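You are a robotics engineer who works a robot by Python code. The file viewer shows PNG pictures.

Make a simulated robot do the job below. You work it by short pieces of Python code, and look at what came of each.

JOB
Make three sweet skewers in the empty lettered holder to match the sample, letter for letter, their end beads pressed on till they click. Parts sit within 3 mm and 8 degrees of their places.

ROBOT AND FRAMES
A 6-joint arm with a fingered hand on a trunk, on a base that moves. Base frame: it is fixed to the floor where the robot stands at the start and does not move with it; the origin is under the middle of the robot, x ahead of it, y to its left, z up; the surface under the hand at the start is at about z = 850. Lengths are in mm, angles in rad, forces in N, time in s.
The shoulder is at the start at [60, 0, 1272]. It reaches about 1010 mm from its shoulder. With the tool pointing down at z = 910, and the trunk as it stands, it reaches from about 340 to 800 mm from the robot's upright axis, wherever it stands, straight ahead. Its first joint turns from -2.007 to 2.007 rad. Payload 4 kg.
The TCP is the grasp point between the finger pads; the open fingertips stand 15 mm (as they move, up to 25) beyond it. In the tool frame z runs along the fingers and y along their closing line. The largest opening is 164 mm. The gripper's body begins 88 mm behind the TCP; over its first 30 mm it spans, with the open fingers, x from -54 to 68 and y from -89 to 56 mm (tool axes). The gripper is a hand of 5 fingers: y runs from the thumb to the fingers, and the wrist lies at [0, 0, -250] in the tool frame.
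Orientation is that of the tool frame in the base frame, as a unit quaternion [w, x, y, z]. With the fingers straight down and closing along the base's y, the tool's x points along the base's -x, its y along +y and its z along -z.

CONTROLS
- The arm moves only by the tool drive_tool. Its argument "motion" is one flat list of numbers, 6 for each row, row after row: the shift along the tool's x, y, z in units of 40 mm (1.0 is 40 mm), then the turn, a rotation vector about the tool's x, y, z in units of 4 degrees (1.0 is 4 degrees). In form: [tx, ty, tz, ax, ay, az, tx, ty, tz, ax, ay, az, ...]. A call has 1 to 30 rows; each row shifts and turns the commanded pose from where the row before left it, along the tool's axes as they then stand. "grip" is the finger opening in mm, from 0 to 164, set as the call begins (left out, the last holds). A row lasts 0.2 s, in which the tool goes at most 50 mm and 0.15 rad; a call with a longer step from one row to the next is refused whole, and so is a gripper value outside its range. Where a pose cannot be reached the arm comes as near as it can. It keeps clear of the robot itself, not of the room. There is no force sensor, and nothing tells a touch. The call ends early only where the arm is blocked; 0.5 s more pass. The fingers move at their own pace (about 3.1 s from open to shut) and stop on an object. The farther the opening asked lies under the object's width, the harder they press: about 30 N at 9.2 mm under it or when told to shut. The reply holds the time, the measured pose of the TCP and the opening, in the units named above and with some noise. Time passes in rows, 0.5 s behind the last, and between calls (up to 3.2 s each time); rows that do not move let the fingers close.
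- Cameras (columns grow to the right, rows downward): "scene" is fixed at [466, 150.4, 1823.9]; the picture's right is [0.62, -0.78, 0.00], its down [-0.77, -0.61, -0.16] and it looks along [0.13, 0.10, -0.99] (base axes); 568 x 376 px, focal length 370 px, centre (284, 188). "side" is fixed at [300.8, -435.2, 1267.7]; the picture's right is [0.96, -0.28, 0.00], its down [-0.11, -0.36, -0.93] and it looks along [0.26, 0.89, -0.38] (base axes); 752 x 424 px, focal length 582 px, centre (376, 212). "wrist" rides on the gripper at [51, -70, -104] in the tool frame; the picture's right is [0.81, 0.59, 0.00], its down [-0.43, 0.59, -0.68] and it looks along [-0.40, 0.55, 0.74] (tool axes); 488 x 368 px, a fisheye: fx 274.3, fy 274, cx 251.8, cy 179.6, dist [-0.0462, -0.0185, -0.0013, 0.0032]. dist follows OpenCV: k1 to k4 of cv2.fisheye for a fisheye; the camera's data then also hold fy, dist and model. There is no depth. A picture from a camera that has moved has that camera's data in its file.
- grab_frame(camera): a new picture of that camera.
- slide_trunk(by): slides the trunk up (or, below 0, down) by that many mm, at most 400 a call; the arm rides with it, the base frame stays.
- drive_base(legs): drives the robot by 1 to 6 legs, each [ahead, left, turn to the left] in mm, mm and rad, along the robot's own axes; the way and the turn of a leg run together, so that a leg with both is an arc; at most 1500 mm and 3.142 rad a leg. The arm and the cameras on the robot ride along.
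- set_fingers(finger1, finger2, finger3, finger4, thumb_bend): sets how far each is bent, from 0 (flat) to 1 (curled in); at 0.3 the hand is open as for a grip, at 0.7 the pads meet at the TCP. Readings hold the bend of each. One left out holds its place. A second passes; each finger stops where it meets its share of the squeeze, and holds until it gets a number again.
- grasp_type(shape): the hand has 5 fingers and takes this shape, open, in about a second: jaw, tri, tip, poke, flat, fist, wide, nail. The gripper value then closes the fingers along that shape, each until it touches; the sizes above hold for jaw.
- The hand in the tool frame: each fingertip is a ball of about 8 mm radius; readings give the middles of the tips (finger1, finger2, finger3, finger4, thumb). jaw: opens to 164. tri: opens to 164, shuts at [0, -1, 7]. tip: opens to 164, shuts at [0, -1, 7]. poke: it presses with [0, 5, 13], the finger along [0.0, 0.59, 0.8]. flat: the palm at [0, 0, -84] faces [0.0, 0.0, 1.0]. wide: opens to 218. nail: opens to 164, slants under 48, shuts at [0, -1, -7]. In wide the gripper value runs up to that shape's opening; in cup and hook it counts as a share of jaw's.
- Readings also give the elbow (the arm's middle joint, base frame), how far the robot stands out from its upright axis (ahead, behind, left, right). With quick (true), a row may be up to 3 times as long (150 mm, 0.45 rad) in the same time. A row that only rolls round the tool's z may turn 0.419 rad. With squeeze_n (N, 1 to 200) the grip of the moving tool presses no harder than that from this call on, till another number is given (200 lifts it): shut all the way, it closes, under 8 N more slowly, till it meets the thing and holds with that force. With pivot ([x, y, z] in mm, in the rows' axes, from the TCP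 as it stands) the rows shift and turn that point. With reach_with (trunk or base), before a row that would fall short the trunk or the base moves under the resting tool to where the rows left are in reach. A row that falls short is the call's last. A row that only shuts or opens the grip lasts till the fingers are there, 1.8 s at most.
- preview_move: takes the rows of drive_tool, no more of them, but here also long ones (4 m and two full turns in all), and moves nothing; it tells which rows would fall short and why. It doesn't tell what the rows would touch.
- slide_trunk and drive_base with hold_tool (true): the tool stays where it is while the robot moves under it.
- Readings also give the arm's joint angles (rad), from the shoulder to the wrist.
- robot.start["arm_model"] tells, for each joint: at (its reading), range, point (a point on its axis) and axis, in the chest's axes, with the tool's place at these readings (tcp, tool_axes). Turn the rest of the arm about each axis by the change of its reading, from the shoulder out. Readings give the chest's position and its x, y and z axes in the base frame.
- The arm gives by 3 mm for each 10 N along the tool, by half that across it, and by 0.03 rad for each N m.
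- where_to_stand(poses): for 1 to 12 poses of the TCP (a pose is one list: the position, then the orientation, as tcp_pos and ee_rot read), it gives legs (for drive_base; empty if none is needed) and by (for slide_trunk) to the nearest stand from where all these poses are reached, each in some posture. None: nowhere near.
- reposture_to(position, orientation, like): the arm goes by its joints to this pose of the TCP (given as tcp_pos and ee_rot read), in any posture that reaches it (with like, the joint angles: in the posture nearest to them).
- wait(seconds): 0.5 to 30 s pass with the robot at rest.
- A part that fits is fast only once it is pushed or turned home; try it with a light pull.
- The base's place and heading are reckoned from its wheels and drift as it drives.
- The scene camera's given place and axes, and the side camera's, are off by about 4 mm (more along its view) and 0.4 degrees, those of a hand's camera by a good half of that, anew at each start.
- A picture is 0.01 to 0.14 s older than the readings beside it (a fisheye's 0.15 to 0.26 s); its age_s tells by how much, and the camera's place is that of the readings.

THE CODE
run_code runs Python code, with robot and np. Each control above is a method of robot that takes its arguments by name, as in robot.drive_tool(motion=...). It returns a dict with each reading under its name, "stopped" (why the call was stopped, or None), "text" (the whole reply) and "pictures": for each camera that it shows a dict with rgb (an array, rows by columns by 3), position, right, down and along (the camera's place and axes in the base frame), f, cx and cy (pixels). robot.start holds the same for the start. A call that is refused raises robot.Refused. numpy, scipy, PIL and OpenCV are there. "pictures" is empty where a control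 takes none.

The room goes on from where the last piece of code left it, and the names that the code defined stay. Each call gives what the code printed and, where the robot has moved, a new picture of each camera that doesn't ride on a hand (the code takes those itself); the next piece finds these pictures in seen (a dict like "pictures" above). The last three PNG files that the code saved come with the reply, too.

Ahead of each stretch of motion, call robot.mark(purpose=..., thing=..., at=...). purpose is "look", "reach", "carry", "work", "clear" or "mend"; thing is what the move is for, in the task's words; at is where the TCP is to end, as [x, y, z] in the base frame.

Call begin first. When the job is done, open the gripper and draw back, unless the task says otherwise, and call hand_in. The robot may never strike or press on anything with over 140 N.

Request:
begin()

```text
The code runs in /workdir/runs/start0.
time: 0.0
tcp_pos: [414.4, 269.7, 1156.7]
ee_rot: [0.0, 0.0, 1.0, -0.001]
finger_gap: 163.9
shape: jaw
bend: [0.3, 0.3, 0.3, 0.3, 0.3]
fingertips: [[85.3, -27.6, 6.7], [53.1, 72.5, 7.0], [-53.1, 73.1, 7.1], [-85.3, -28.0, 7.4], [-0.2, -90.7, 7.1]]
joint angles: [-0.649, 0.157, 0.0, 2.046, 0.0, 0.937, -0.922]
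elbow: [135.5, 57.7, 1612.1]
trunk travel left (down, up): [-800.0, 190.0]
robot x, y, heading: [-0.4, -0.7, -0.004]
stands out: [510.0, 308.0, 355.0, 308.0]
chest position: [0.1, 1.3, 1272.1]
chest axes: [[1.0, 0.0, -0.0008], [0.0, 1.0, -0.0017], [0.0008, 0.0017, 1.0]]
at 0 s; pictures: scene, side
```

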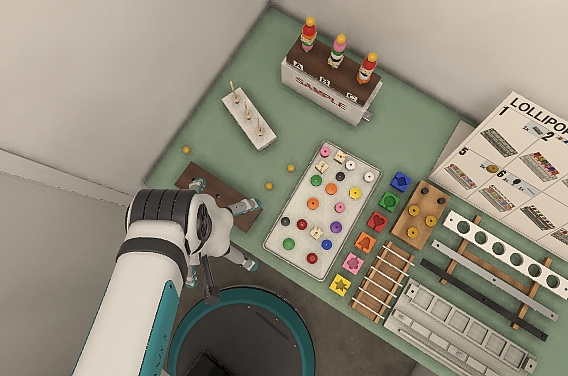

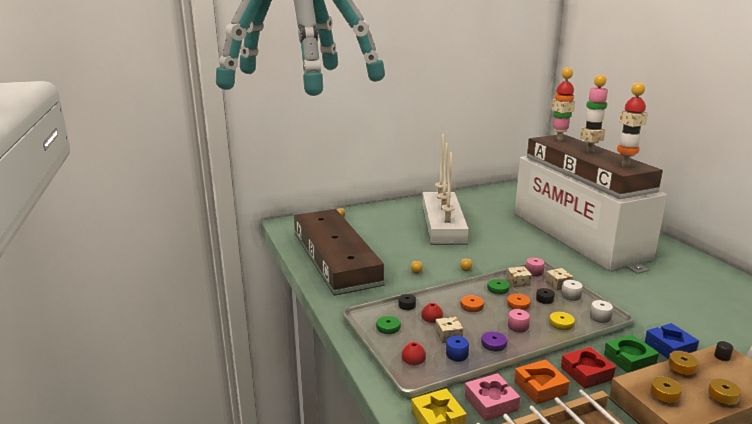

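```python
import numpy as np, cv2, json
from PIL import Image
print(robot.start.keys())
for k,v in robot.start.items():
    if k!='pictures': print(k, v)
for c,p in robot.start['pictures'].items():
    print(c,{k:v for k,v in p.items() if k!='rgb'})
S=robot.start['pictures']
def up(img,box,s,name):
    x0,y0,x1,y1=box
    im=cv2.resize(np.ascontiguousarray(img[y0:y1,x0:x1]),None,fx=s,fy=s,interpolation=cv2.INTER_CUBIC)
    Image.fromarray(im).save(name)
up(S['side']['rgb'],(510,55,680,205),6,'a.png')
up(S['side']['rgb'],(280,120,660,400),3,'b.png')
w=robot.grab_frame(camera='wrist')
print(w.keys())
print({k:v for k,v in w['pictures']['wrist'].items() if k!='rgb'})
up(w['pictures']['wrist']['rgb'],(0,0,488,368),2,'c.png')
```

```text
dict_keys(['stopped', 'text', 'time', 'tcp_pos', 'ee_rot', 'finger_gap', 'shape', 'bend', 'fingertips', 'joint angles', 'elbow', 'trunk travel left (down, up)', 'robot x, y, heading', 'stands out', 'chest position', 'chest axes', 'pictures', 'arm_model'])
stopped None
text time: 0.0
tcp_pos: [414.4, 269.7, 1156.7]
ee_rot: [0.0, 0.0, 1.0, -0.001]
finger_gap: 163.9
shape: jaw
bend: [0.3, 0.3, 0.3, 0.3, 0.3]
fingertips: [[85.3, -27.6, 6.7], [53.1, 72.5, 7.0], [-53.1, 73.1, 7.1], [-85.3, -28.0, 7.4], [-0.2, -90.7, 7.1]]
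joint angles: [-0.649, 0.157, 0.0, 2.046, 0.0, 0.937, -0.922]
elbow: [135.5, 57.7, 1612.1]
trunk travel left (down, up): [-800.0, 190.0]
robot x, y, heading: [-0.4, -0.7, -0.004]
stands out: [510.0, 308.0, 355.0, 308.0]
chest position: [0.1, 1.3, 1272.1]
chest axes: [[1.0, 0.0, -0.0008], [0.0, 1.0, -0.0017], [0.0008, 0.0017, 1.0]]
time 0.0
tcp_pos [414.4, 269.7, 1156.7]
ee_rot [0.0, 0.0, 1.0, -0.001]
finger_gap 163.9
shape jaw
bend [0.3, 0.3, 0.3, 0.3, 0.3]
fingertips [[85.3, -27.6, 6.7], [53.1, 72.5, 7.0], [-53.1, 73.1, 7.1], [-85.3, -28.0, 7.4], [-0.2, -90.7, 7.1]]
joint angles [-0.649, 0.157, 0.0, 2.046, 0.0, 0.937, -0.922]
elbow [135.5, 57.7, 1612.1]
trunk travel left (down, up) [-800.0, 190.0]
robot x, y, heading [-0.4, -0.7, -0.004]
stands out [510.0, 308.0, 355.0, 308.0]
chest position [0.1, 1.3, 1272.1]
chest axes [[1.0, 0.0, -0.0008], [0.0, 1.0, -0.0017], [0.0008, 0.0017, 1.0]]
arm_model {'at': [-0.64891, 0.1576, 0.0, 2.0457, 0.00052, 0.93794, -0.92206], 'range': [[-1.95477, 1.95477], [-0.31416, 2.70526], [0.0, 0.0], [0.03491, 2.56563], [-2.86234, 2.86234], [-1.41372, 1.41372], [-3.00197, 3.00197]], 'point': [[59.1, -2.0, -99.6], [59.0, -2.2, 0.4], [72.2, 7.7, 104.9], [133.5, 54.0, 342.8], [235.0, 131.0, 298.0], [411.8, 265.3, 135.8], [411.9, 265.5, 65.8]], 'axis': [[0.0008, 0.0017, -1.0], [-0.6044, 0.7967, 0.0009], [0.0, 0.0, 0.0], [-0.6044, 0.7967, 0.0009], [0.643, 0.4885, -0.5898], [-0.6042, 0.7969, 0.0013], [0.0009, 0.0023, -1.0]], 'slides': [False, False, False, False, False, False, False], 'tcp': [412.0, 265.9, -114.2], 'tool_axes': [[-1.0, 0.0, -0.0009], [0.0, 1.0, 0.0023], [0.0009, 0.0023, -1.0]]}
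scene {'position': array([ 466. ,  150.4, 1823.9]), 'right': array([ 0.6199, -0.7847,  0.    ]), 'down': array([-0.7745, -0.6118, -0.1607]), 'along': array([ 0.1261,  0.0996, -0.987 ]), 'f': 370.5, 'cx': 284.0, 'cy': 188.0, 'age_s': 0.08}
wrist {'position': array([ 363.9,  200.6, 1260.6]), 'right': array([-0.8094,  0.5872,  0.0013]), 'down': array([0.4328, 0.595 , 0.6772]), 'along': array([ 0.3969,  0.5487, -0.7358]), 'f': 274.3, 'cx': 251.8, 'cy': 179.6, 'fy': 274.0, 'dist': array([-0.0462, -0.0185, -0.0013,  0.0032]), 'model': 'fisheye', 'age_s': 0.256}
side {'position': array([ 300.8, -435.2, 1267.7]), 'right': array([ 0.9593, -0.2823,  0.    ]), 'down': array([-0.1071, -0.3638, -0.9253]), 'along': array([ 0.2612,  0.8877, -0.3793]), 'f': 582.5, 'cx': 376.0, 'cy': 212.0, 'age_s': 0.052}
dict_keys(['stopped', 'text', 'taken', 'pictures'])
{'position': array([ 363.9,  200.6, 1260.6]), 'right': array([-0.8094,  0.5872,  0.0013]), 'down': array([0.4328, 0.595 , 0.6772]), 'along': array([ 0.3969,  0.5487, -0.7358]), 'f': 274.3, 'cx': 251.8, 'cy': 179.6, 'fy': 274.0, 'dist': array([-0.0462, -0.0185, -0.0013,  0.0032]), 'model': 'fisheye', 'age_s': 0.256}
at 0 s; pictures: a.png, b.png, c.png
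```

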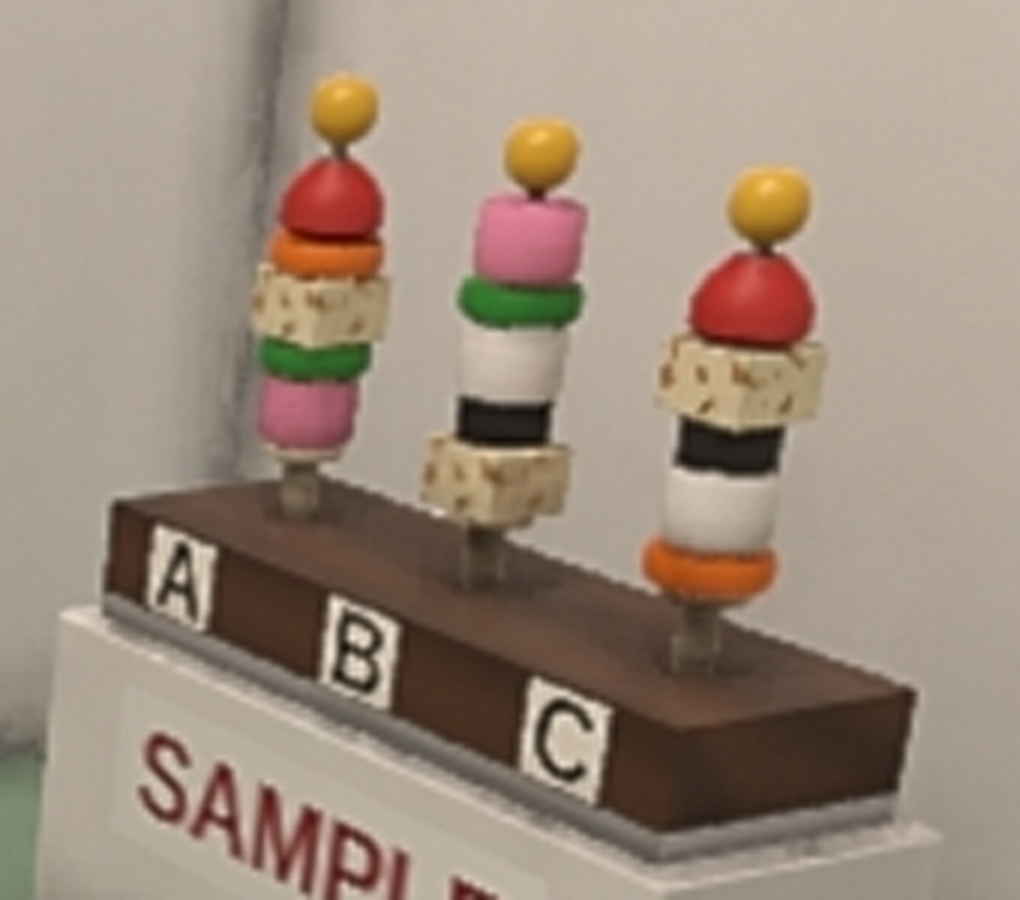

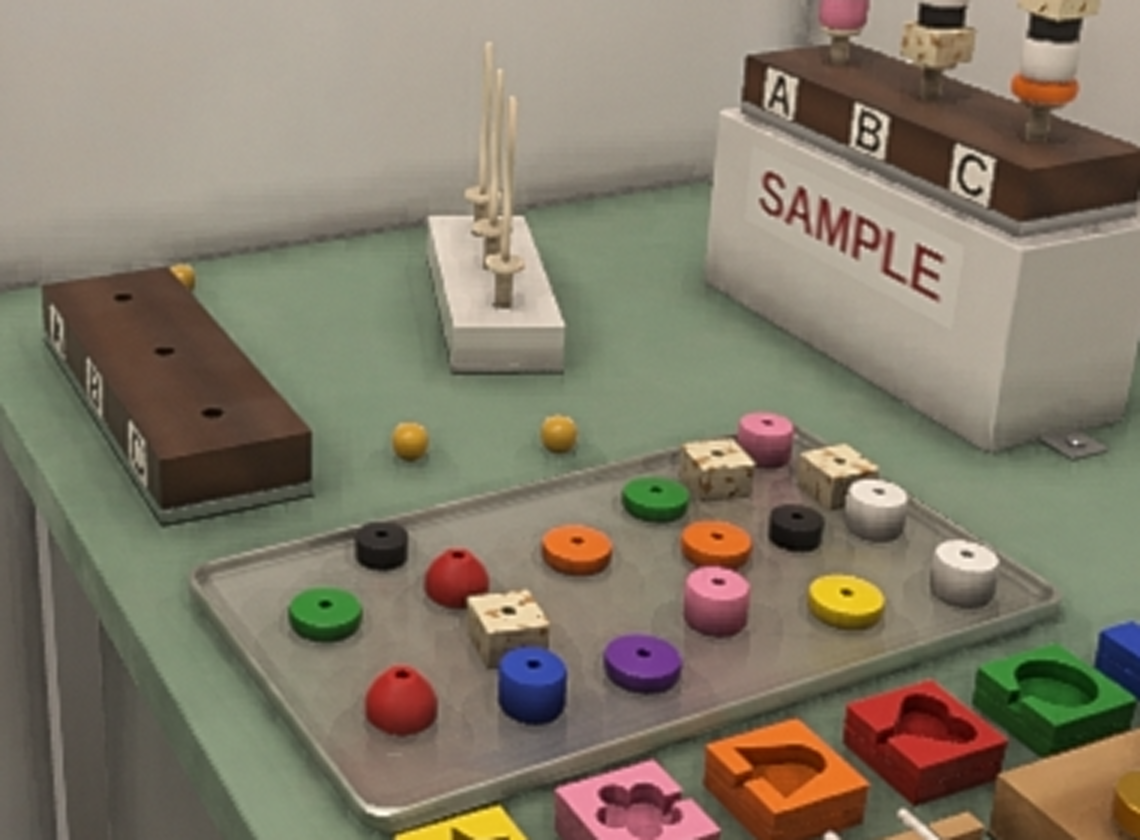

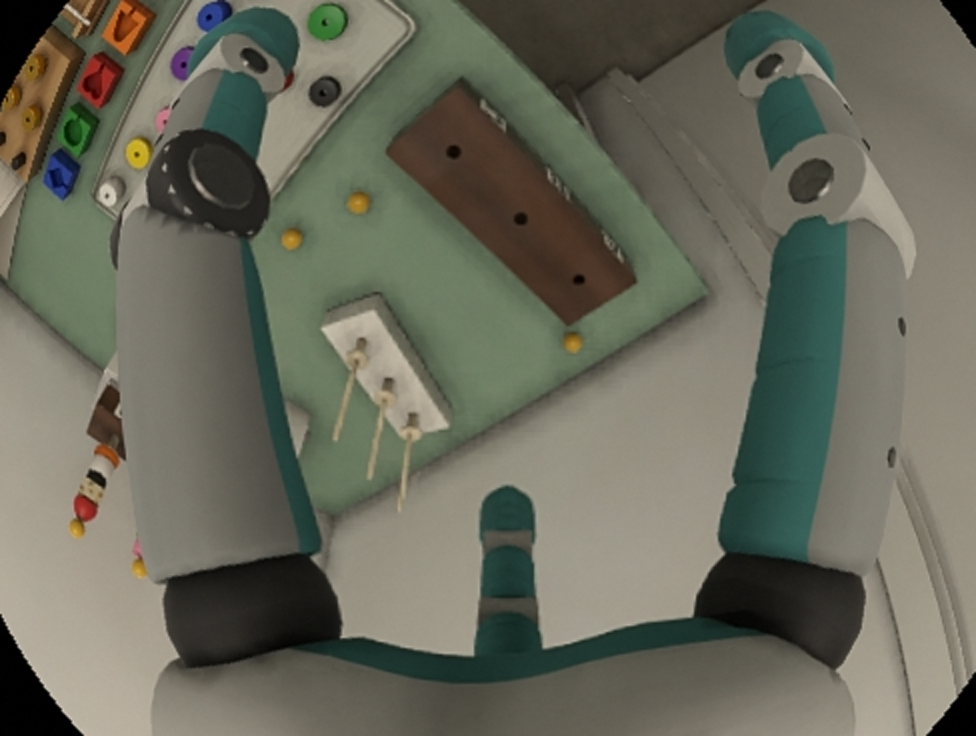

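```python
def avg(cam,n=8):
    ims=[];P=[]
    for i in range(n):
        r=robot.grab_frame(camera=cam); p=r['pictures'][cam]; ims.append(p['rgb'].astype(np.float32)); P.append(p)
    q=dict(P[-1]); q['rgb']=np.clip(np.mean(ims,0)+.5,0,255).astype(np.uint8); q['f32']=np.mean(ims,0)
    for k in ['position','right','down','along']:
        q[k]=np.mean([p[k] for p in P],0)
    q['sd']=float(np.std(ims,0).mean()); q['psd']=np.std([p['position'] for p in P],0)
    return q
sc0=avg('scene',12); sd0=avg('side',12); wr0=avg('wrist',12)
print(sc0['sd'],sd0['sd'],wr0['sd'],wr0['psd'])
print(robot.grab_frame(camera='wrist')['text'])
def up(img,box,s,name,grid=0):
    x0,y0,x1,y1=box
    im=cv2.resize(np.ascontiguousarray(img[y0:y1,x0:x1]),None,fx=s,fy=s,interpolation=cv2.INTER_CUBIC)
    if grid:
        for x in range((x0//grid+1)*grid,x1,grid):
            X=int((x-x0+.5)*s); cv2.line(im,(X,0),(X,8),(0,0,255),1); cv2.putText(im,str(x),(X-12,20),0,0.4,(0,0,255),1)
        for y in range((y0//grid+1)*grid,y1,grid):
            Y=int((y-y0+.5)*s); cv2.line(im,(0,Y),(8,Y),(0,0,255),1); cv2.putText(im,str(y),(10,Y+4),0,0.4,(0,0,255),1)
    if name: Image.fromarray(im).save(name)
    return im
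_=up(sc0['rgb'],(160,60,400,290),5,'a.png',10)
_=up(sd0['rgb'],(280,120,490,300),6,'b.png',10)
_=up(wr0['rgb'],(130,30,340,265),5,'c.png',10)
```

```text
0.7154263257980347 0.717341959476471 7.773527145385742 [5.68434189e-14 5.68434189e-14 2.27373675e-13]
taken
at 0 s; pictures: a.png, b.png, c.png
```

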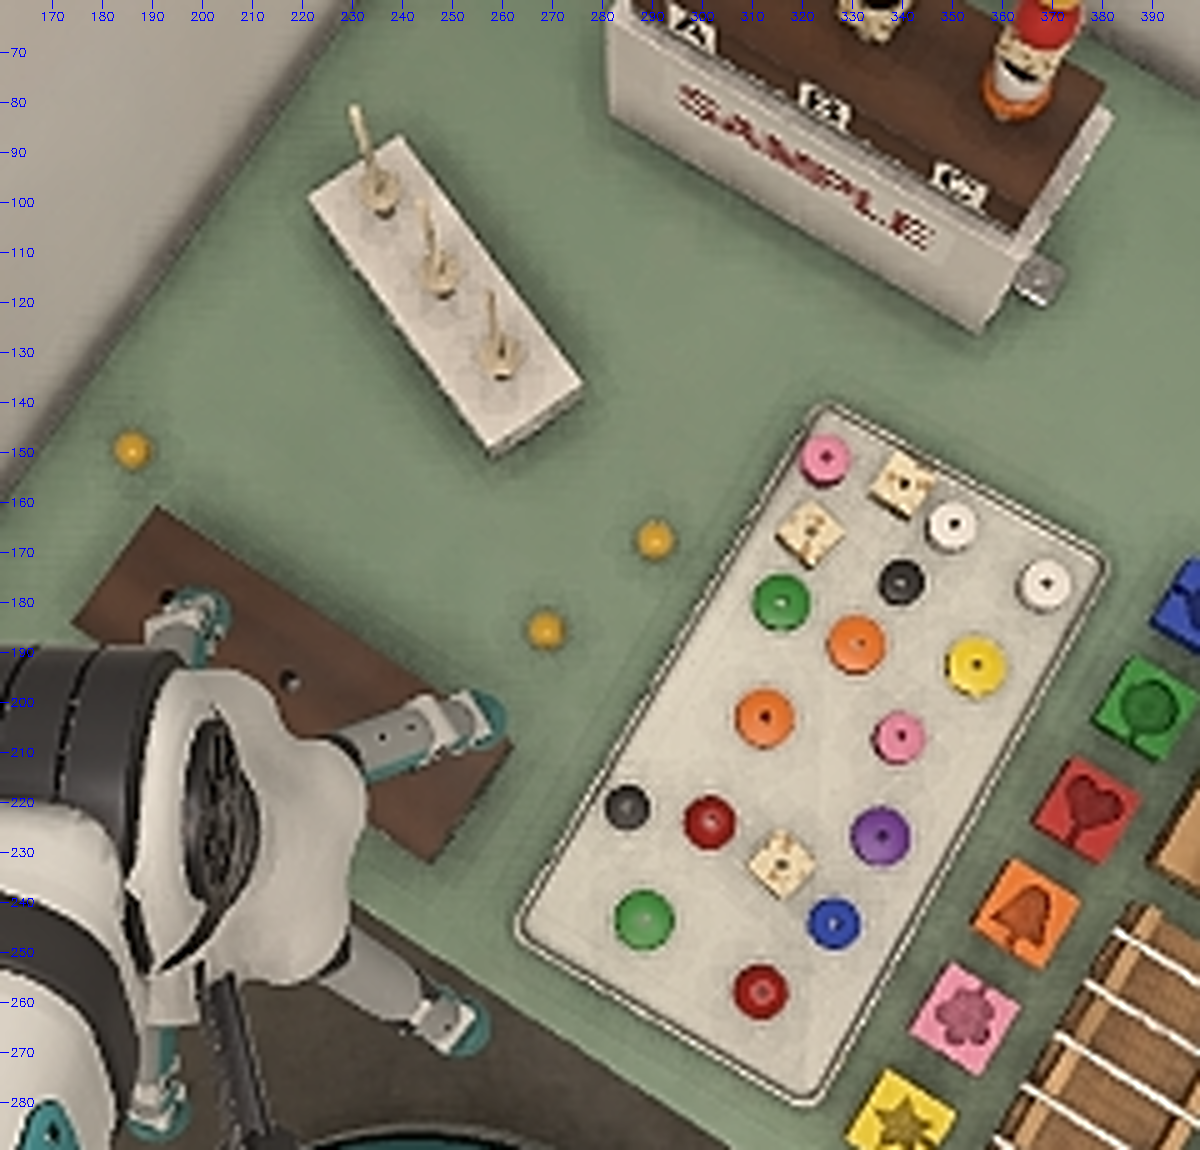

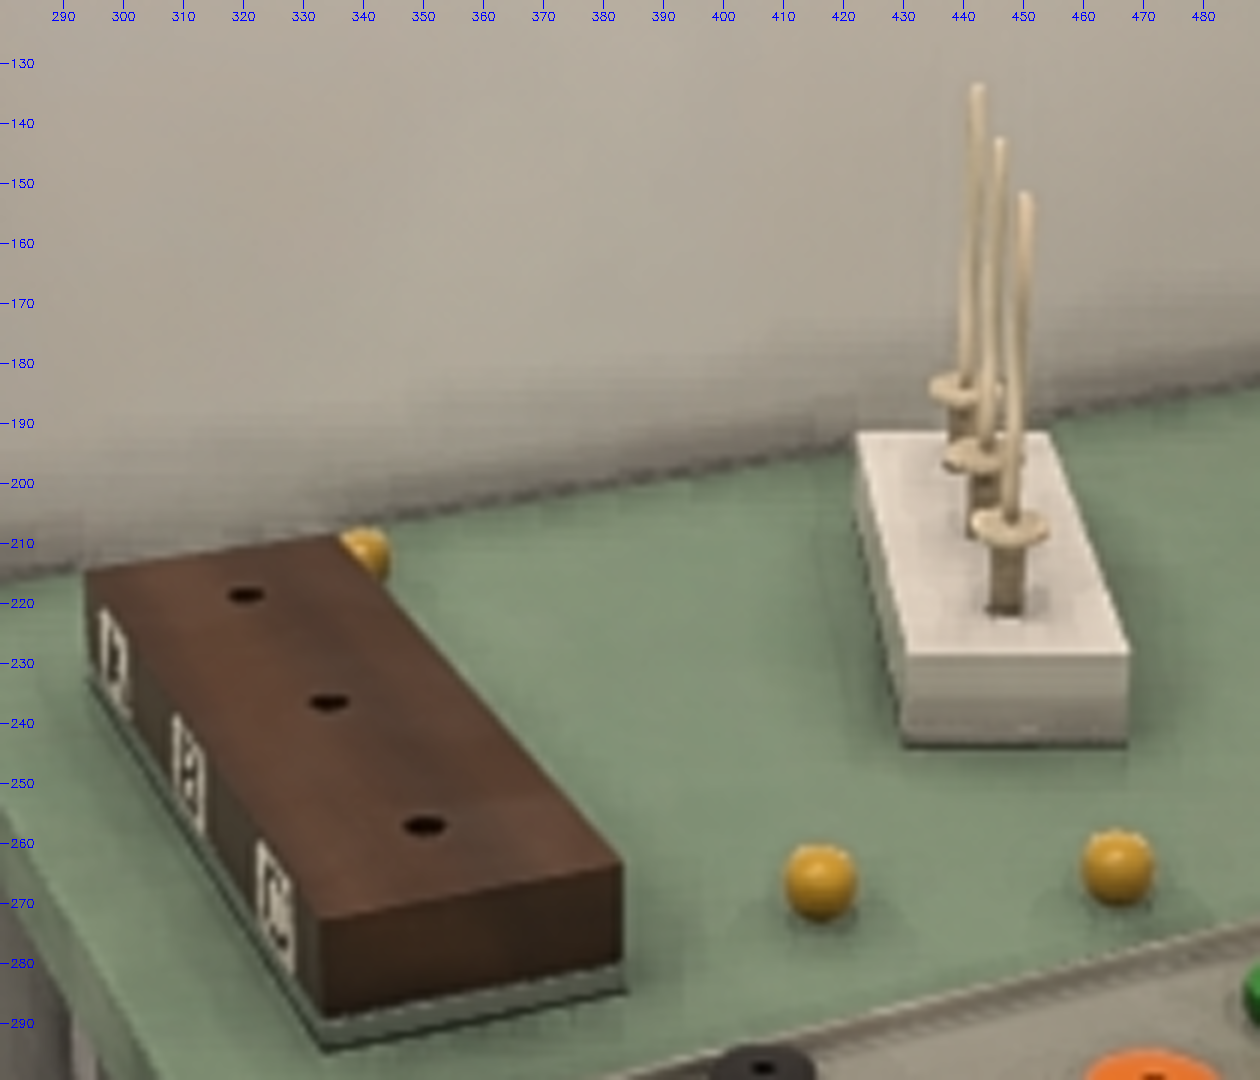

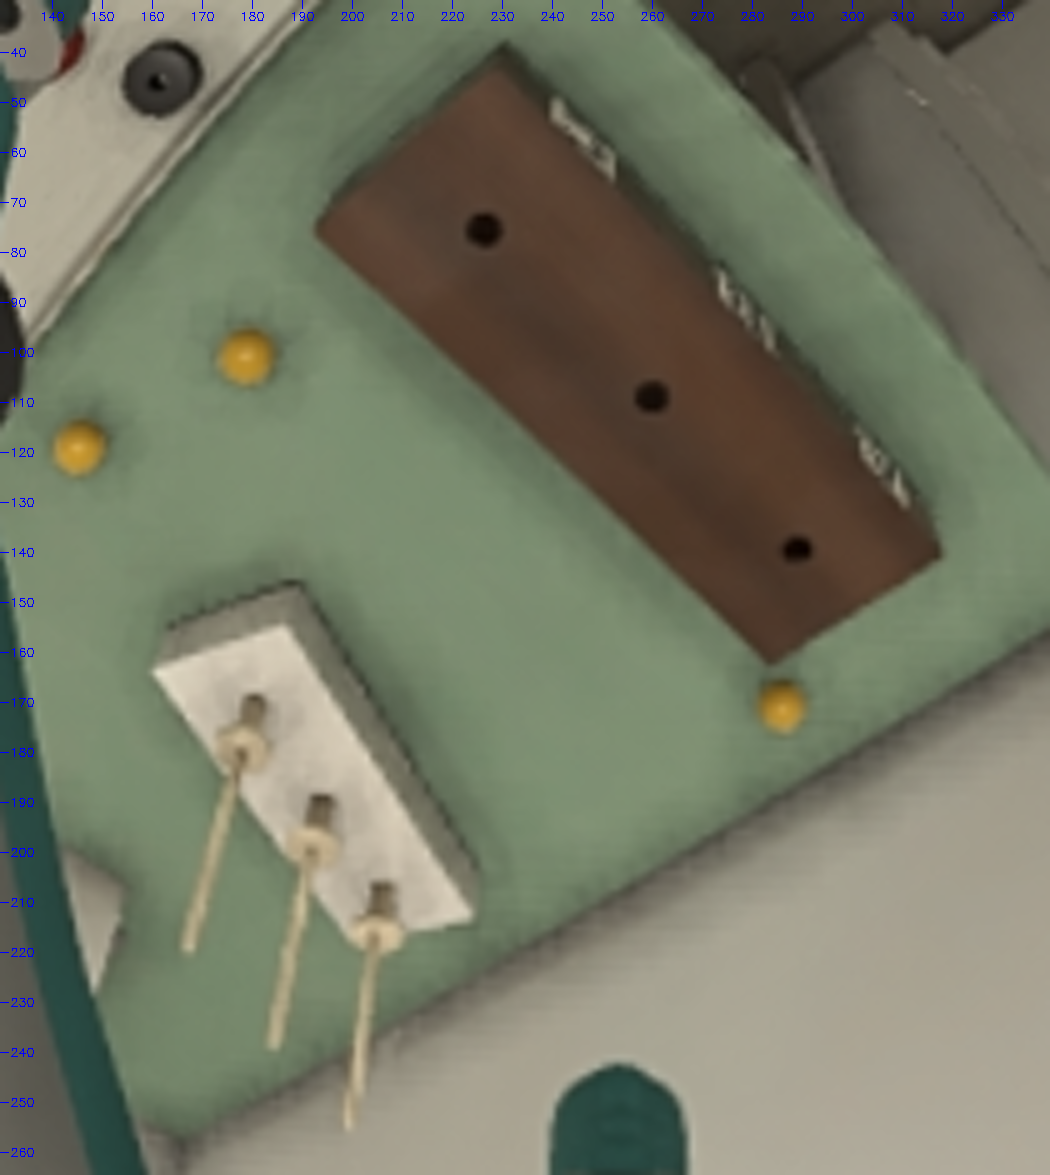

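```python
from scipy.spatial.transform import Rotation as Rot
from scipy.optimize import least_squares
def camR(c):
    R=np.array([c['right'],c['down'],c['along']],float)
    U,_,Vt=np.linalg.svd(R); return U@Vt
def proj(c,P):
    P=np.asarray(P,float); q=(P-c['position'])@camR(c).T
    x,y,z=q[...,0],q[...,1],q[...,2]
    if c.get('model')=='fisheye':
        r=np.hypot(x,y); th=np.arctan2(r,z); k=c['dist']
        td=th*(1+k[0]*th**2+k[1]*th**4+k[2]*th**6+k[3]*th**8)
        s=td/np.maximum(r,1e-9)
        return np.stack([c['cx']+c['f']*x*s,c['cy']+c['fy']*y*s],-1)
    return np.stack([c['cx']+c['f']*x/z,c['cy']+c['f']*y/z],-1)
def ray(c,uv):
    u,v=uv
    if c.get('model')=='fisheye':
        a=(u-c['cx'])/c['f']; b=(v-c['cy'])/c['fy']; td=np.hypot(a,b); th=td; k=c['dist']
        for _ in range(30): th=td/(1+k[0]*th**2+k[1]*th**4+k[2]*th**6+k[3]*th**8)
        d=np.array([a/td*np.sin(th),b/td*np.sin(th),np.cos(th)])
    else:
        d=np.array([(u-c['cx'])/c['f'],(v-c['cy'])/c['f'],1.]); d/=np.linalg.norm(d)
    return camR(c).T@d
def onz(c,uv,z):
    d=ray(c,uv); return c['position']+d*(z-c['position'][2])/d[2]
def tri(obs):
    A=np.zeros((3,3));b=np.zeros(3)
    for c,uv in obs:
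        d=ray(c,uv); M=np.eye(3)-np.outer(d,d); A+=M; b+=M@c['position']
    P=np.linalg.solve(A,b)
    return P,[np.round(proj(c,P)-uv,1) for c,uv in obs]
np.set_printoptions(precision=2,suppress=True,linewidth=160)
def px(X,Y,x0,y0,s): return (x0+X/s-.5,y0+Y/s-.5)
a=lambda X,Y:(sc0,px(X,Y,160,60,5)); b=lambda X,Y:(sd0,px(X,Y,280,120,6)); c_=lambda X,Y:(wr0,px(X,Y,130,30,5))
pts={'holeA':[b(246,595),c_(797,549)],'holeB':[a(290,681),b(328,703),c_(652,397)],'holeC':[b(424,826),c_(484,230)],
'bead1':[a(547,631),b(821,882),c_(246,357)],'bead2':[a(656,540),b(1118,867),c_(79,448)],'bead3':[a(132,451),b(363,555),c_(782,706)],
'tip1':[a(491,291),b(1026,193),c_(188,951)],'tip2':[a(424,200),b(1000,139),c_(274,1048)],'tip3':[a(355,106),b(978,85),c_(349,1129)],
'col1':[a(500,354),b(1010,524),c_(243,750)],'col2':[a(438,270),b(985,454),c_(313,848)],'col3':[a(378,187),b(965,385),c_(377,934)],
'hc1':[a(513,745),b(623,862),c_(315,231)],'hc2':[a(157,505),b(336,533),c_(773,665)],'hc3':[a(72,622),b(84,571),c_(943,555)],'hc4':[a(431,863),b(320,920)],
'wc1':[a(491,447),b(905,653),c_(287,624)],'wc2':[a(582,382),b(1130,652),c_(152,672)],'wc3':[a(308,197),b(856,432),c_(474,916)]}
for k,o in pts.items(): print(k,*tri(o))
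def rect(c,O,U,V,w,h,s=6):
    uu,vv=np.meshgrid(np.arange(int(w*s))/s,np.arange(int(h*s))/s)
    P=np.array(O)+uu[...,None]*np.array(U)+vv[...,None]*np.array(V)
    m=proj(c,P).astype(np.float32)
    return cv2.remap(c['rgb'],m[...,0],m[...,1],cv2.INTER_CUBIC)
p3=onz(sd0,b(84,571)[1],880); p4=onz(sd0,b(320,920)[1],880); U=(p4-p3)/np.linalg.norm(p4-p3)
print(p3,p4)
i1=rect(sd0,p3+[0,0,5],U,[0,0,-1],200,40,5)
p3w=onz(wr0,c_(943,555)[1],880)
i2=rect(wr0,p3w+[0,0,5],U,[0,0,-1],200,40,5)
Image.fromarray(np.vstack([i1,i2])).save('a.png')
```

```text
holeA [461.61 437.51 893.87] [array([-0.5,  0.1]), array([-0.4,  0.2])]
holeB [466.97 364.19 893.45] [array([ 0.6, -0.6]), array([-1.3, -0.2]), array([-0. , -0.3])]
holeC [475.36 292.13 891.31] [array([-0.6,  0.2]), array([-0.5,  0.4])]
bead1 [570.83 282.6  866.98] [array([ 0.3, -0.9]), array([-2.1,  0.2]), array([-1. , -0.5])]
bead2 [643.84 268.34 866.72] [array([-0. , -0.7]), array([-2.1,  0.7]), array([-1.4, -0.1])]
bead3 [509.64 513.12 869.99] [array([ 1. , -0.3]), array([-1.5,  0.3]), array([0.2, 0.7])]
tip1 [ 662.09  383.43 1004.64] [array([-0.2, -0.1]), array([-1.4,  1.4]), array([-1.6,  1.3])]
tip2 [ 677.15  435.83 1004.45] [array([-0.2, -0.1]), array([-1.1,  1.2]), array([-1.3,  1.1])]
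tip3 [ 693.09  489.76 1004.57] [array([0.1, 0.2]), array([-0.9,  1.4]), array([-0.7,  1.6])]
col1 [661.99 384.47 910.92] [array([ 0.2, -0.2]), array([-1.8,  1. ]), array([-1.1,  1. ])]
col2 [677.14 437.39 910.62] [array([0.4, 0. ]), array([-1.4,  1. ]), array([-0.6,  1.2])]
col3 [692.24 489.77 911.63] [array([0.4, 0.2]), array([-1.4,  1.4]), array([-0.6,  1.6])]
hc1 [512.1  257.75 893.69] [array([-0.2, -1.4]), array([-2.2, -0. ]), array([-1.7, -1.6])]
hc2 [494.05 475.97 893.3 ] [array([ 0.7, -0.2]), array([-1.3,  0.3]), array([-0.1,  0.7])]
hc3 [421.32 469.89 892.72] [array([ 1. , -0.3]), array([-0.9,  0.2]), array([0.7, 0.5])]
hc4 [439.8  249.76 893.59] [array([ 0.6, -0.4]), array([-1.3, -0. ])]
wc1 [624.65 363.54 886.53] [array([-0.1, -0.3]), array([-1.4,  0.7]), array([-1.3,  0.5])]
wc2 [682.54 348.08 885.86] [array([ 0.1, -0.4]), array([-1.9,  0.8]), array([-1.2,  0.5])]
wc3 [671.2  524.58 887.01] [array([0.5, 0.1]), array([-1.2,  1. ]), array([-0.4,  1.3])]
[427.01 500.94 880.  ] [446.57 274.05 880.  ]
at 0 s; pictures: a.png
```

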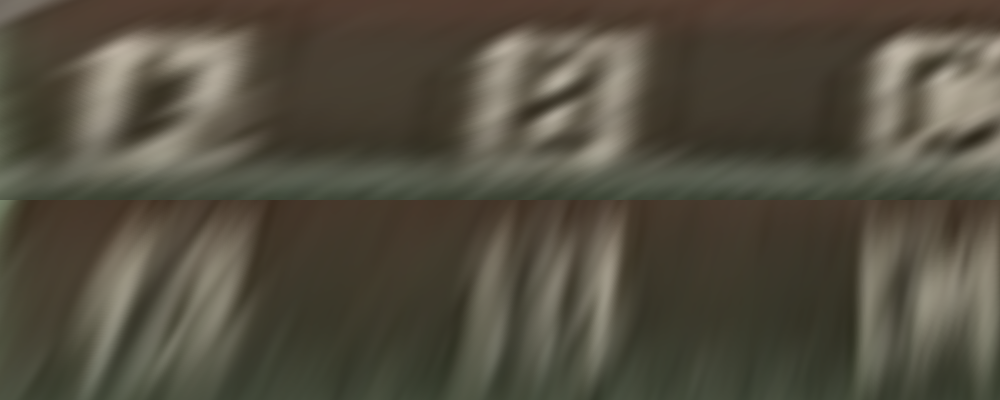

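```python
zt=858
print('left edge side',[onz(sd0,uv,zt) for uv in [(280,216),(350,206),(420,195),(489,183)]])
print('left edge scene',[onz(sc0,uv,zt) for uv in [(160,163),(228,60),(270,3),(143,181)]])
print('left edge wrist',[onz(wr0,uv,zt) for uv in [(339,156),(250,206),(166,257),(353,145)]])
print('front edge',[onz(sc0,uv,zt) for uv in [(230,240),(304,289),(430,373)]],[onz(wr0,uv,zt) for uv in [(257,30),(339,126)]])
print('sample base',[onz(sc0,uv,zt) for uv in [(281.5,82),(355,126)]],[onz(sd0,uv,zt) for uv in [(516,213),(611,269),(655,256)]])
d=lambda X,Y:(sd0,px(X,Y,280,120,3))
sw={'pink1':[a(827,457),d(766,423)],'nou1':[a(811,530),d(717,454)],'nou2':[a(904,483),d(839,461)],'white1':[a(954,523),d(878,492)],'white2':[a(1046,583),d(966,554)],
'black1':[a(901,582),d(797,516)],'green1':[a(781,602),d(656,491)],'or1':[a(856,643),d(716,538)],'or2':[a(765,717),d(577,542)],'yellow':[a(976,664),d(847,593)],
'pink2':[a(901,735),d(718,582)],'black2':[a(627,806),d(382,535)],'red1':[a(711,821),d(458,554)],'nou3':[a(782,864),d(508,611)],'purple':[a(882,835),d(643,654)],
'green2':[a(645,919),d(325,605)],'blue':[a(835,923),d(534,664)],'red2':[a(762,991),d(402,674)]}
for k,o in sw.items(): print(k,*tri(o))
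print('tray',[onz(sc0,a(*p)[1],866) for p in [(826,400),(1112,565),(812,1110),(511,932)]])
def quat(yaw):  # tool down, yaw about base z from default
    R=Rot.from_euler('z',yaw,degrees=True)*Rot.from_quat([0,1,0,0]); x,y,z,w=R.as_quat(); return [w,x,y,z]
print(robot.where_to_stand(poses=[[693,490,930]+quat(0),[693,490,1030]+quat(0),[462,437,1050]+quat(0),[462,437,900]+quat(0),[440,60,870]+quat(0),[720,40,870]+quat(0)]))
_=up(sd0['rgb'],(0,0,752,424),2,'a.png',50)
_=up(sc0['rgb'],(0,0,568,376),2,'b.png',50)
```

```text
left edge side [array([409.56, 554.69, 858.  ]), array([544.02, 566.54, 858.  ]), array([692.51, 584.76, 858.  ]), array([857.36, 611.2 , 858.  ])]
left edge scene [array([437.21, 549.68, 858.  ]), array([777.06, 595.86, 858.  ]), array([987.32, 613.51, 858.  ]), array([372.58, 552.67, 858.  ])]
left edge wrist [array([409.12, 549.52, 858.  ]), array([630.62, 562.4 , 858.  ]), array([971.12, 604.18, 858.  ]), array([374.33, 541.29, 858.  ])]
front edge [array([396.21, 272.97, 858.  ]), array([417.68,  47.76, 858.  ]), array([ 451.2, -315.8,  858. ])] [array([402.64, 267.66, 858.  ]), array([380.16, 487.12, 858.  ])]
sample base [array([818.58, 437.74, 858.  ]), array([842.75, 202.33, 858.  ])] [array([829.62, 446.03, 858.  ]), array([856.95, 208.52, 858.  ]), array([950.79, 226.07, 858.  ])]
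pink1 [731.12 221.51 883.81] [array([ 0.6, -0.3]), array([-1.3,  0.1])]
nou1 [695.6  204.54 881.04] [array([ 0.6, -0.3]), array([-1.3,  0.1])]
nou2 [745.68 181.5  881.57] [array([ 0.7, -0.3]), array([-1.5,  0.2])]
white1 [744.07 148.22 883.39] [array([ 0.7, -0.3]), array([-1.4,  0.2])]
white2 [748.21  91.72 883.61] [array([ 0.8, -0.3]), array([-1.8,  0.2])]
black1 [704.61 150.72 876.14] [array([ 1. , -0.4]), array([-2.1,  0.2])]
green1 [658.08 193.61 873.11] [array([ 0.9, -0.5]), array([-2. ,  0.1])]
or1 [664.92 149.89 872.15] [array([ 0.8, -0.4]), array([-1.9,  0.1])]
or2 [604.86 163.49 872.53] [array([ 0.8, -0.5]), array([-1.9,  0.1])]
yellow [694.46  94.27 872.75] [array([ 0.8, -0.4]), array([-1.9,  0.2])]
pink2 [638.9  103.16 882.59] [array([ 0.8, -0.4]), array([-1.9,  0.1])]
black2 [524.61 191.08 873.86] [array([ 0.8, -0.5]), array([-1.9,  0. ])]
red1 [544.51 152.49 883.31] [array([ 0.9, -0.5]), array([-2.1,  0.1])]
nou3 [549.75 110.96 880.34] [array([ 0.8, -0.5]), array([-2.1,  0.1])]
purple [593.77  79.36 872.25] [array([ 0.8, -0.4]), array([-2.1,  0.1])]
green2 [485.26 148.53 871.68] [array([ 0.8, -0.5]), array([-1.9,  0. ])]
blue [543.15  71.99 882.45] [array([ 1. , -0.6]), array([-2.6,  0.1])]
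red2 [493.63  80.47 882.12] [array([ 0.9, -0.6]), array([-2.4,  0. ])]
tray [array([759.11, 243.12, 866.  ]), array([780.94,  70.13, 866.  ]), array([460.46,  24.49, 866.  ]), array([435.48, 198.88, 866.  ])]
{'stopped': None, 'text': 'legs: [[150.0, 225.0, 0.0]]\nby: 0.0', 'legs': [[150.0, 225.0, 0.0]], 'by': 0.0, 'pictures': {}}
at 0 s; pictures: scene, side, a.png, b.png
```

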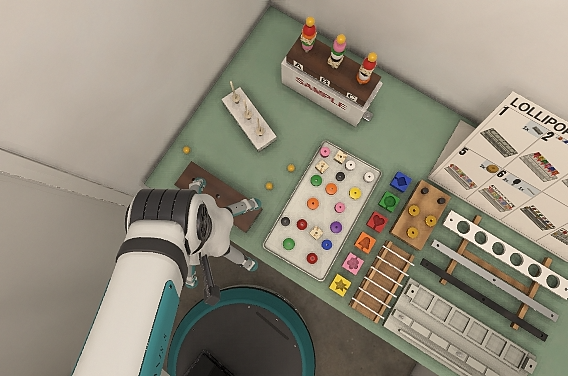

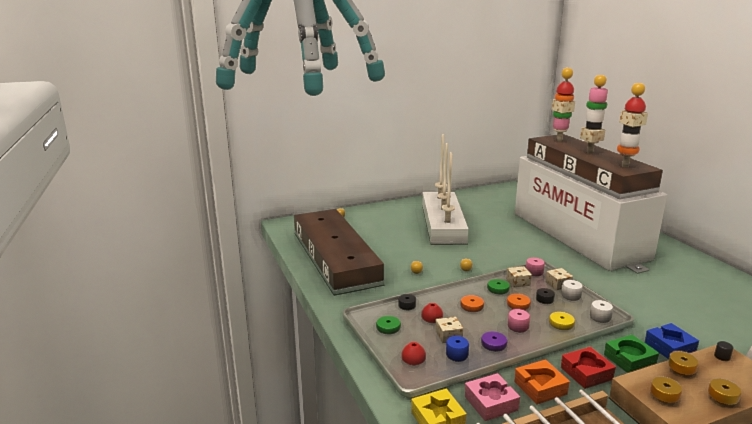

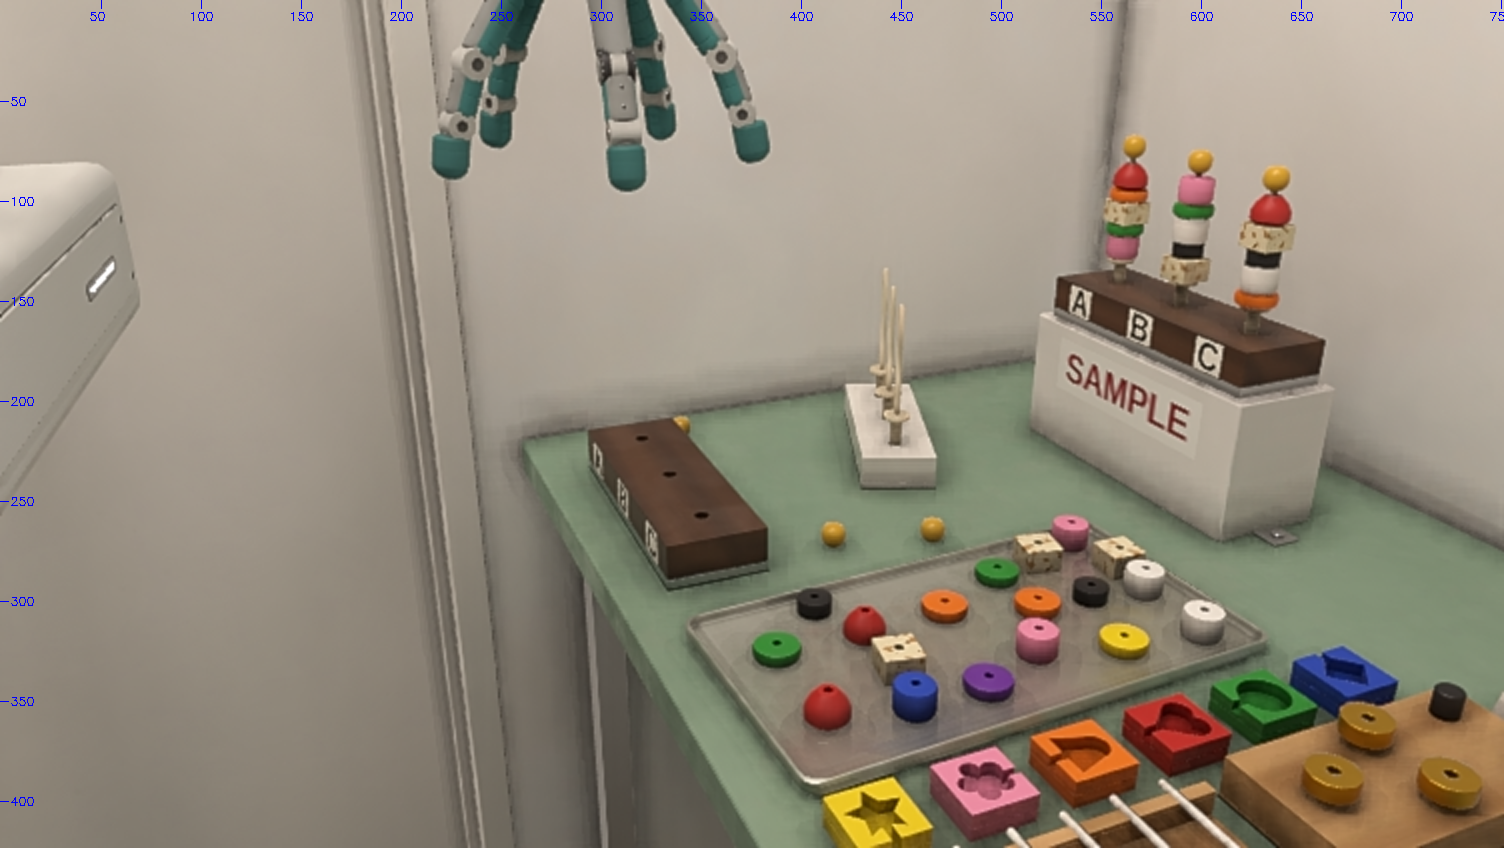

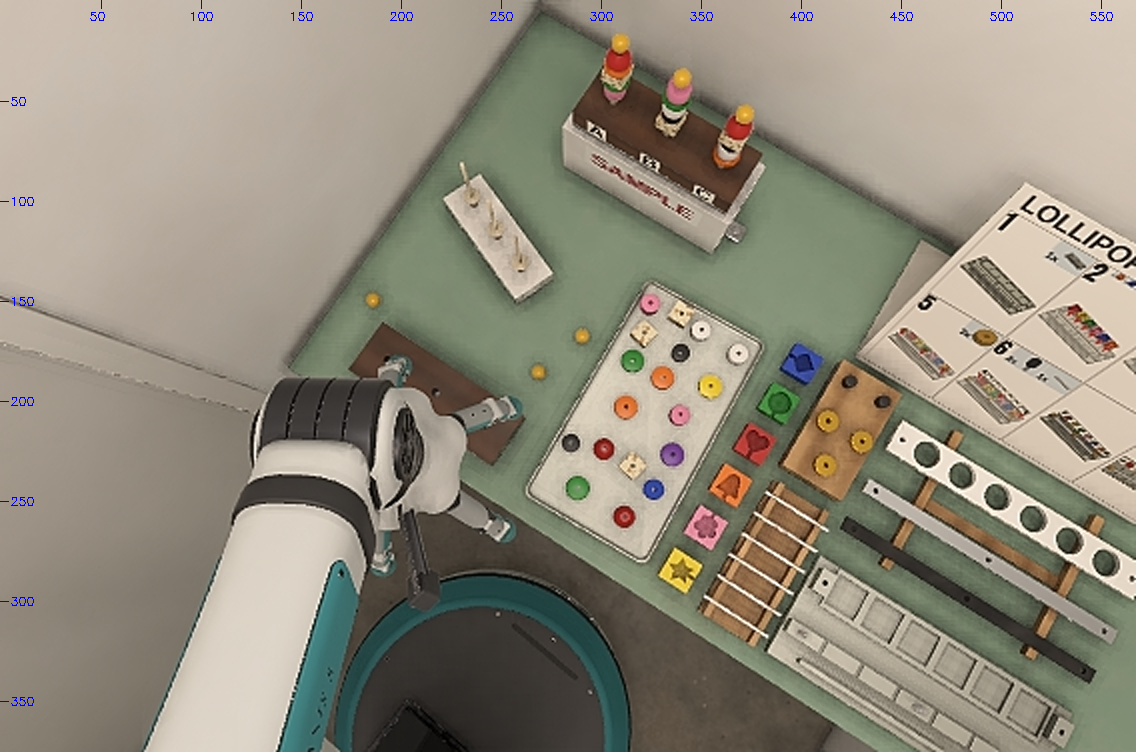

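```python
ST={}
LOG=[]
def keep(r):
    global ST
    ST=r; LOG.append({k:v for k,v in r.items() if k not in('pictures','text')}); return r
def brief(r=None):
    r=r or ST
    print('t',r['time'],'tcp',r['tcp_pos'],'rot',r['ee_rot'],'gap',r['finger_gap'],'stopped',r['stopped'])
robot.mark(purpose='reach',thing='first stick',at=[454,380,1157])
r=keep(robot.drive_base(legs=[[40,110,0]])); print(r['text'])
wr1=avg('wrist',6)
r=keep(robot.grasp_type(shape='tri')); print(r['text'])
wr2=avg('wrist',6); sd2=avg('side',6)
_=up(wr2['rgb'],(0,0,488,368),2,'a.png',20)
_=up(sd2['rgb'],(200,0,500,300),3,'b.png',20)
print({k:v for k,v in wr1.items() if k not in('rgb','f32')});print({k:v for k,v in wr2.items() if k not in('rgb','f32')})
```

```text
time: 1.6
tcp_pos: [453.2, 384.6, 1155.9]
ee_rot: [-0.001, -0.001, 1.0, -0.002]
finger_gap: 163.9
shape: jaw
bend: [0.3, 0.3, 0.3, 0.3, 0.3]
fingertips: [[85.3, -27.6, 6.7], [53.1, 72.5, 7.0], [-53.1, 73.1, 7.1], [-85.3, -28.0, 7.4], [-0.2, -90.7, 7.1]]
joint angles: [-0.651, 0.159, 0.0, 2.044, 0.0, 0.939, -0.92]
elbow: [176.2, 170.6, 1615.6]
trunk travel left (down, up): [-800.0, 190.0]
robot x, y, heading: [39.8, 115.0, 0.003]
stands out: [511.0, 343.0, 356.0, 308.0]
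chest position: [40.2, 115.3, 1271.0]
chest axes: [[1.0, 0.0018, -0.001], [-0.0018, 1.0, -0.0023], [0.001, 0.0023, 1.0]]
time: 2.5
tcp_pos: [452.6, 382.1, 1155.4]
ee_rot: [-0.001, -0.001, 1.0, -0.001]
finger_gap: 163.9
shape: tri
bend: [0.0, 0.3, 0.3, 0.09, 0.24]
fingertips: [[110.3, -36.0, -8.8], [53.1, 72.5, 7.0], [-53.1, 73.1, 7.1], [-109.2, -35.0, -8.2], [-0.2, -90.7, 7.1]]
joint angles: [-0.649, 0.157, 0.0, 2.046, 0.0, 0.939, -0.922]
elbow: [176.2, 170.6, 1615.6]
trunk travel left (down, up): [-800.0, 190.0]
robot x, y, heading: [39.8, 115.1, 0.003]
stands out: [536.0, 343.0, 354.0, 308.0]
chest position: [40.7, 115.6, 1270.8]
chest axes: [[1.0, 0.0018, -0.0008], [-0.0018, 1.0, -0.0017], [0.0008, 0.0017, 1.0]]
{'position': array([ 404.5,  315.7, 1260.4]), 'right': array([-0.81,  0.59, -0.  ]), 'down': array([0.43, 0.6 , 0.68]), 'along': array([ 0.4 ,  0.55, -0.74]), 'f': 274.3, 'cx': 251.8, 'cy': 179.6, 'fy': 274.0, 'dist': array([-0.05, -0.02, -0.  ,  0.  ]), 'model': 'fisheye', 'age_s': 0.26, 'sd': 5.415689468383789, 'psd': array([0., 0., 0.])}
{'position': array([ 403.6,  313.8, 1260.9]), 'right': array([-0.81,  0.59, -0.  ]), 'down': array([0.43, 0.6 , 0.68]), 'along': array([ 0.4 ,  0.55, -0.74]), 'f': 274.3, 'cx': 251.8, 'cy': 179.6, 'fy': 274.0, 'dist': array([-0.05, -0.02, -0.  ,  0.  ]), 'model': 'fisheye', 'age_s': 0.231, 'sd': 3.4069252014160156, 'psd': array([0., 0., 0.])}
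at 3 s; pictures: scene, side, a.png, b.png
```

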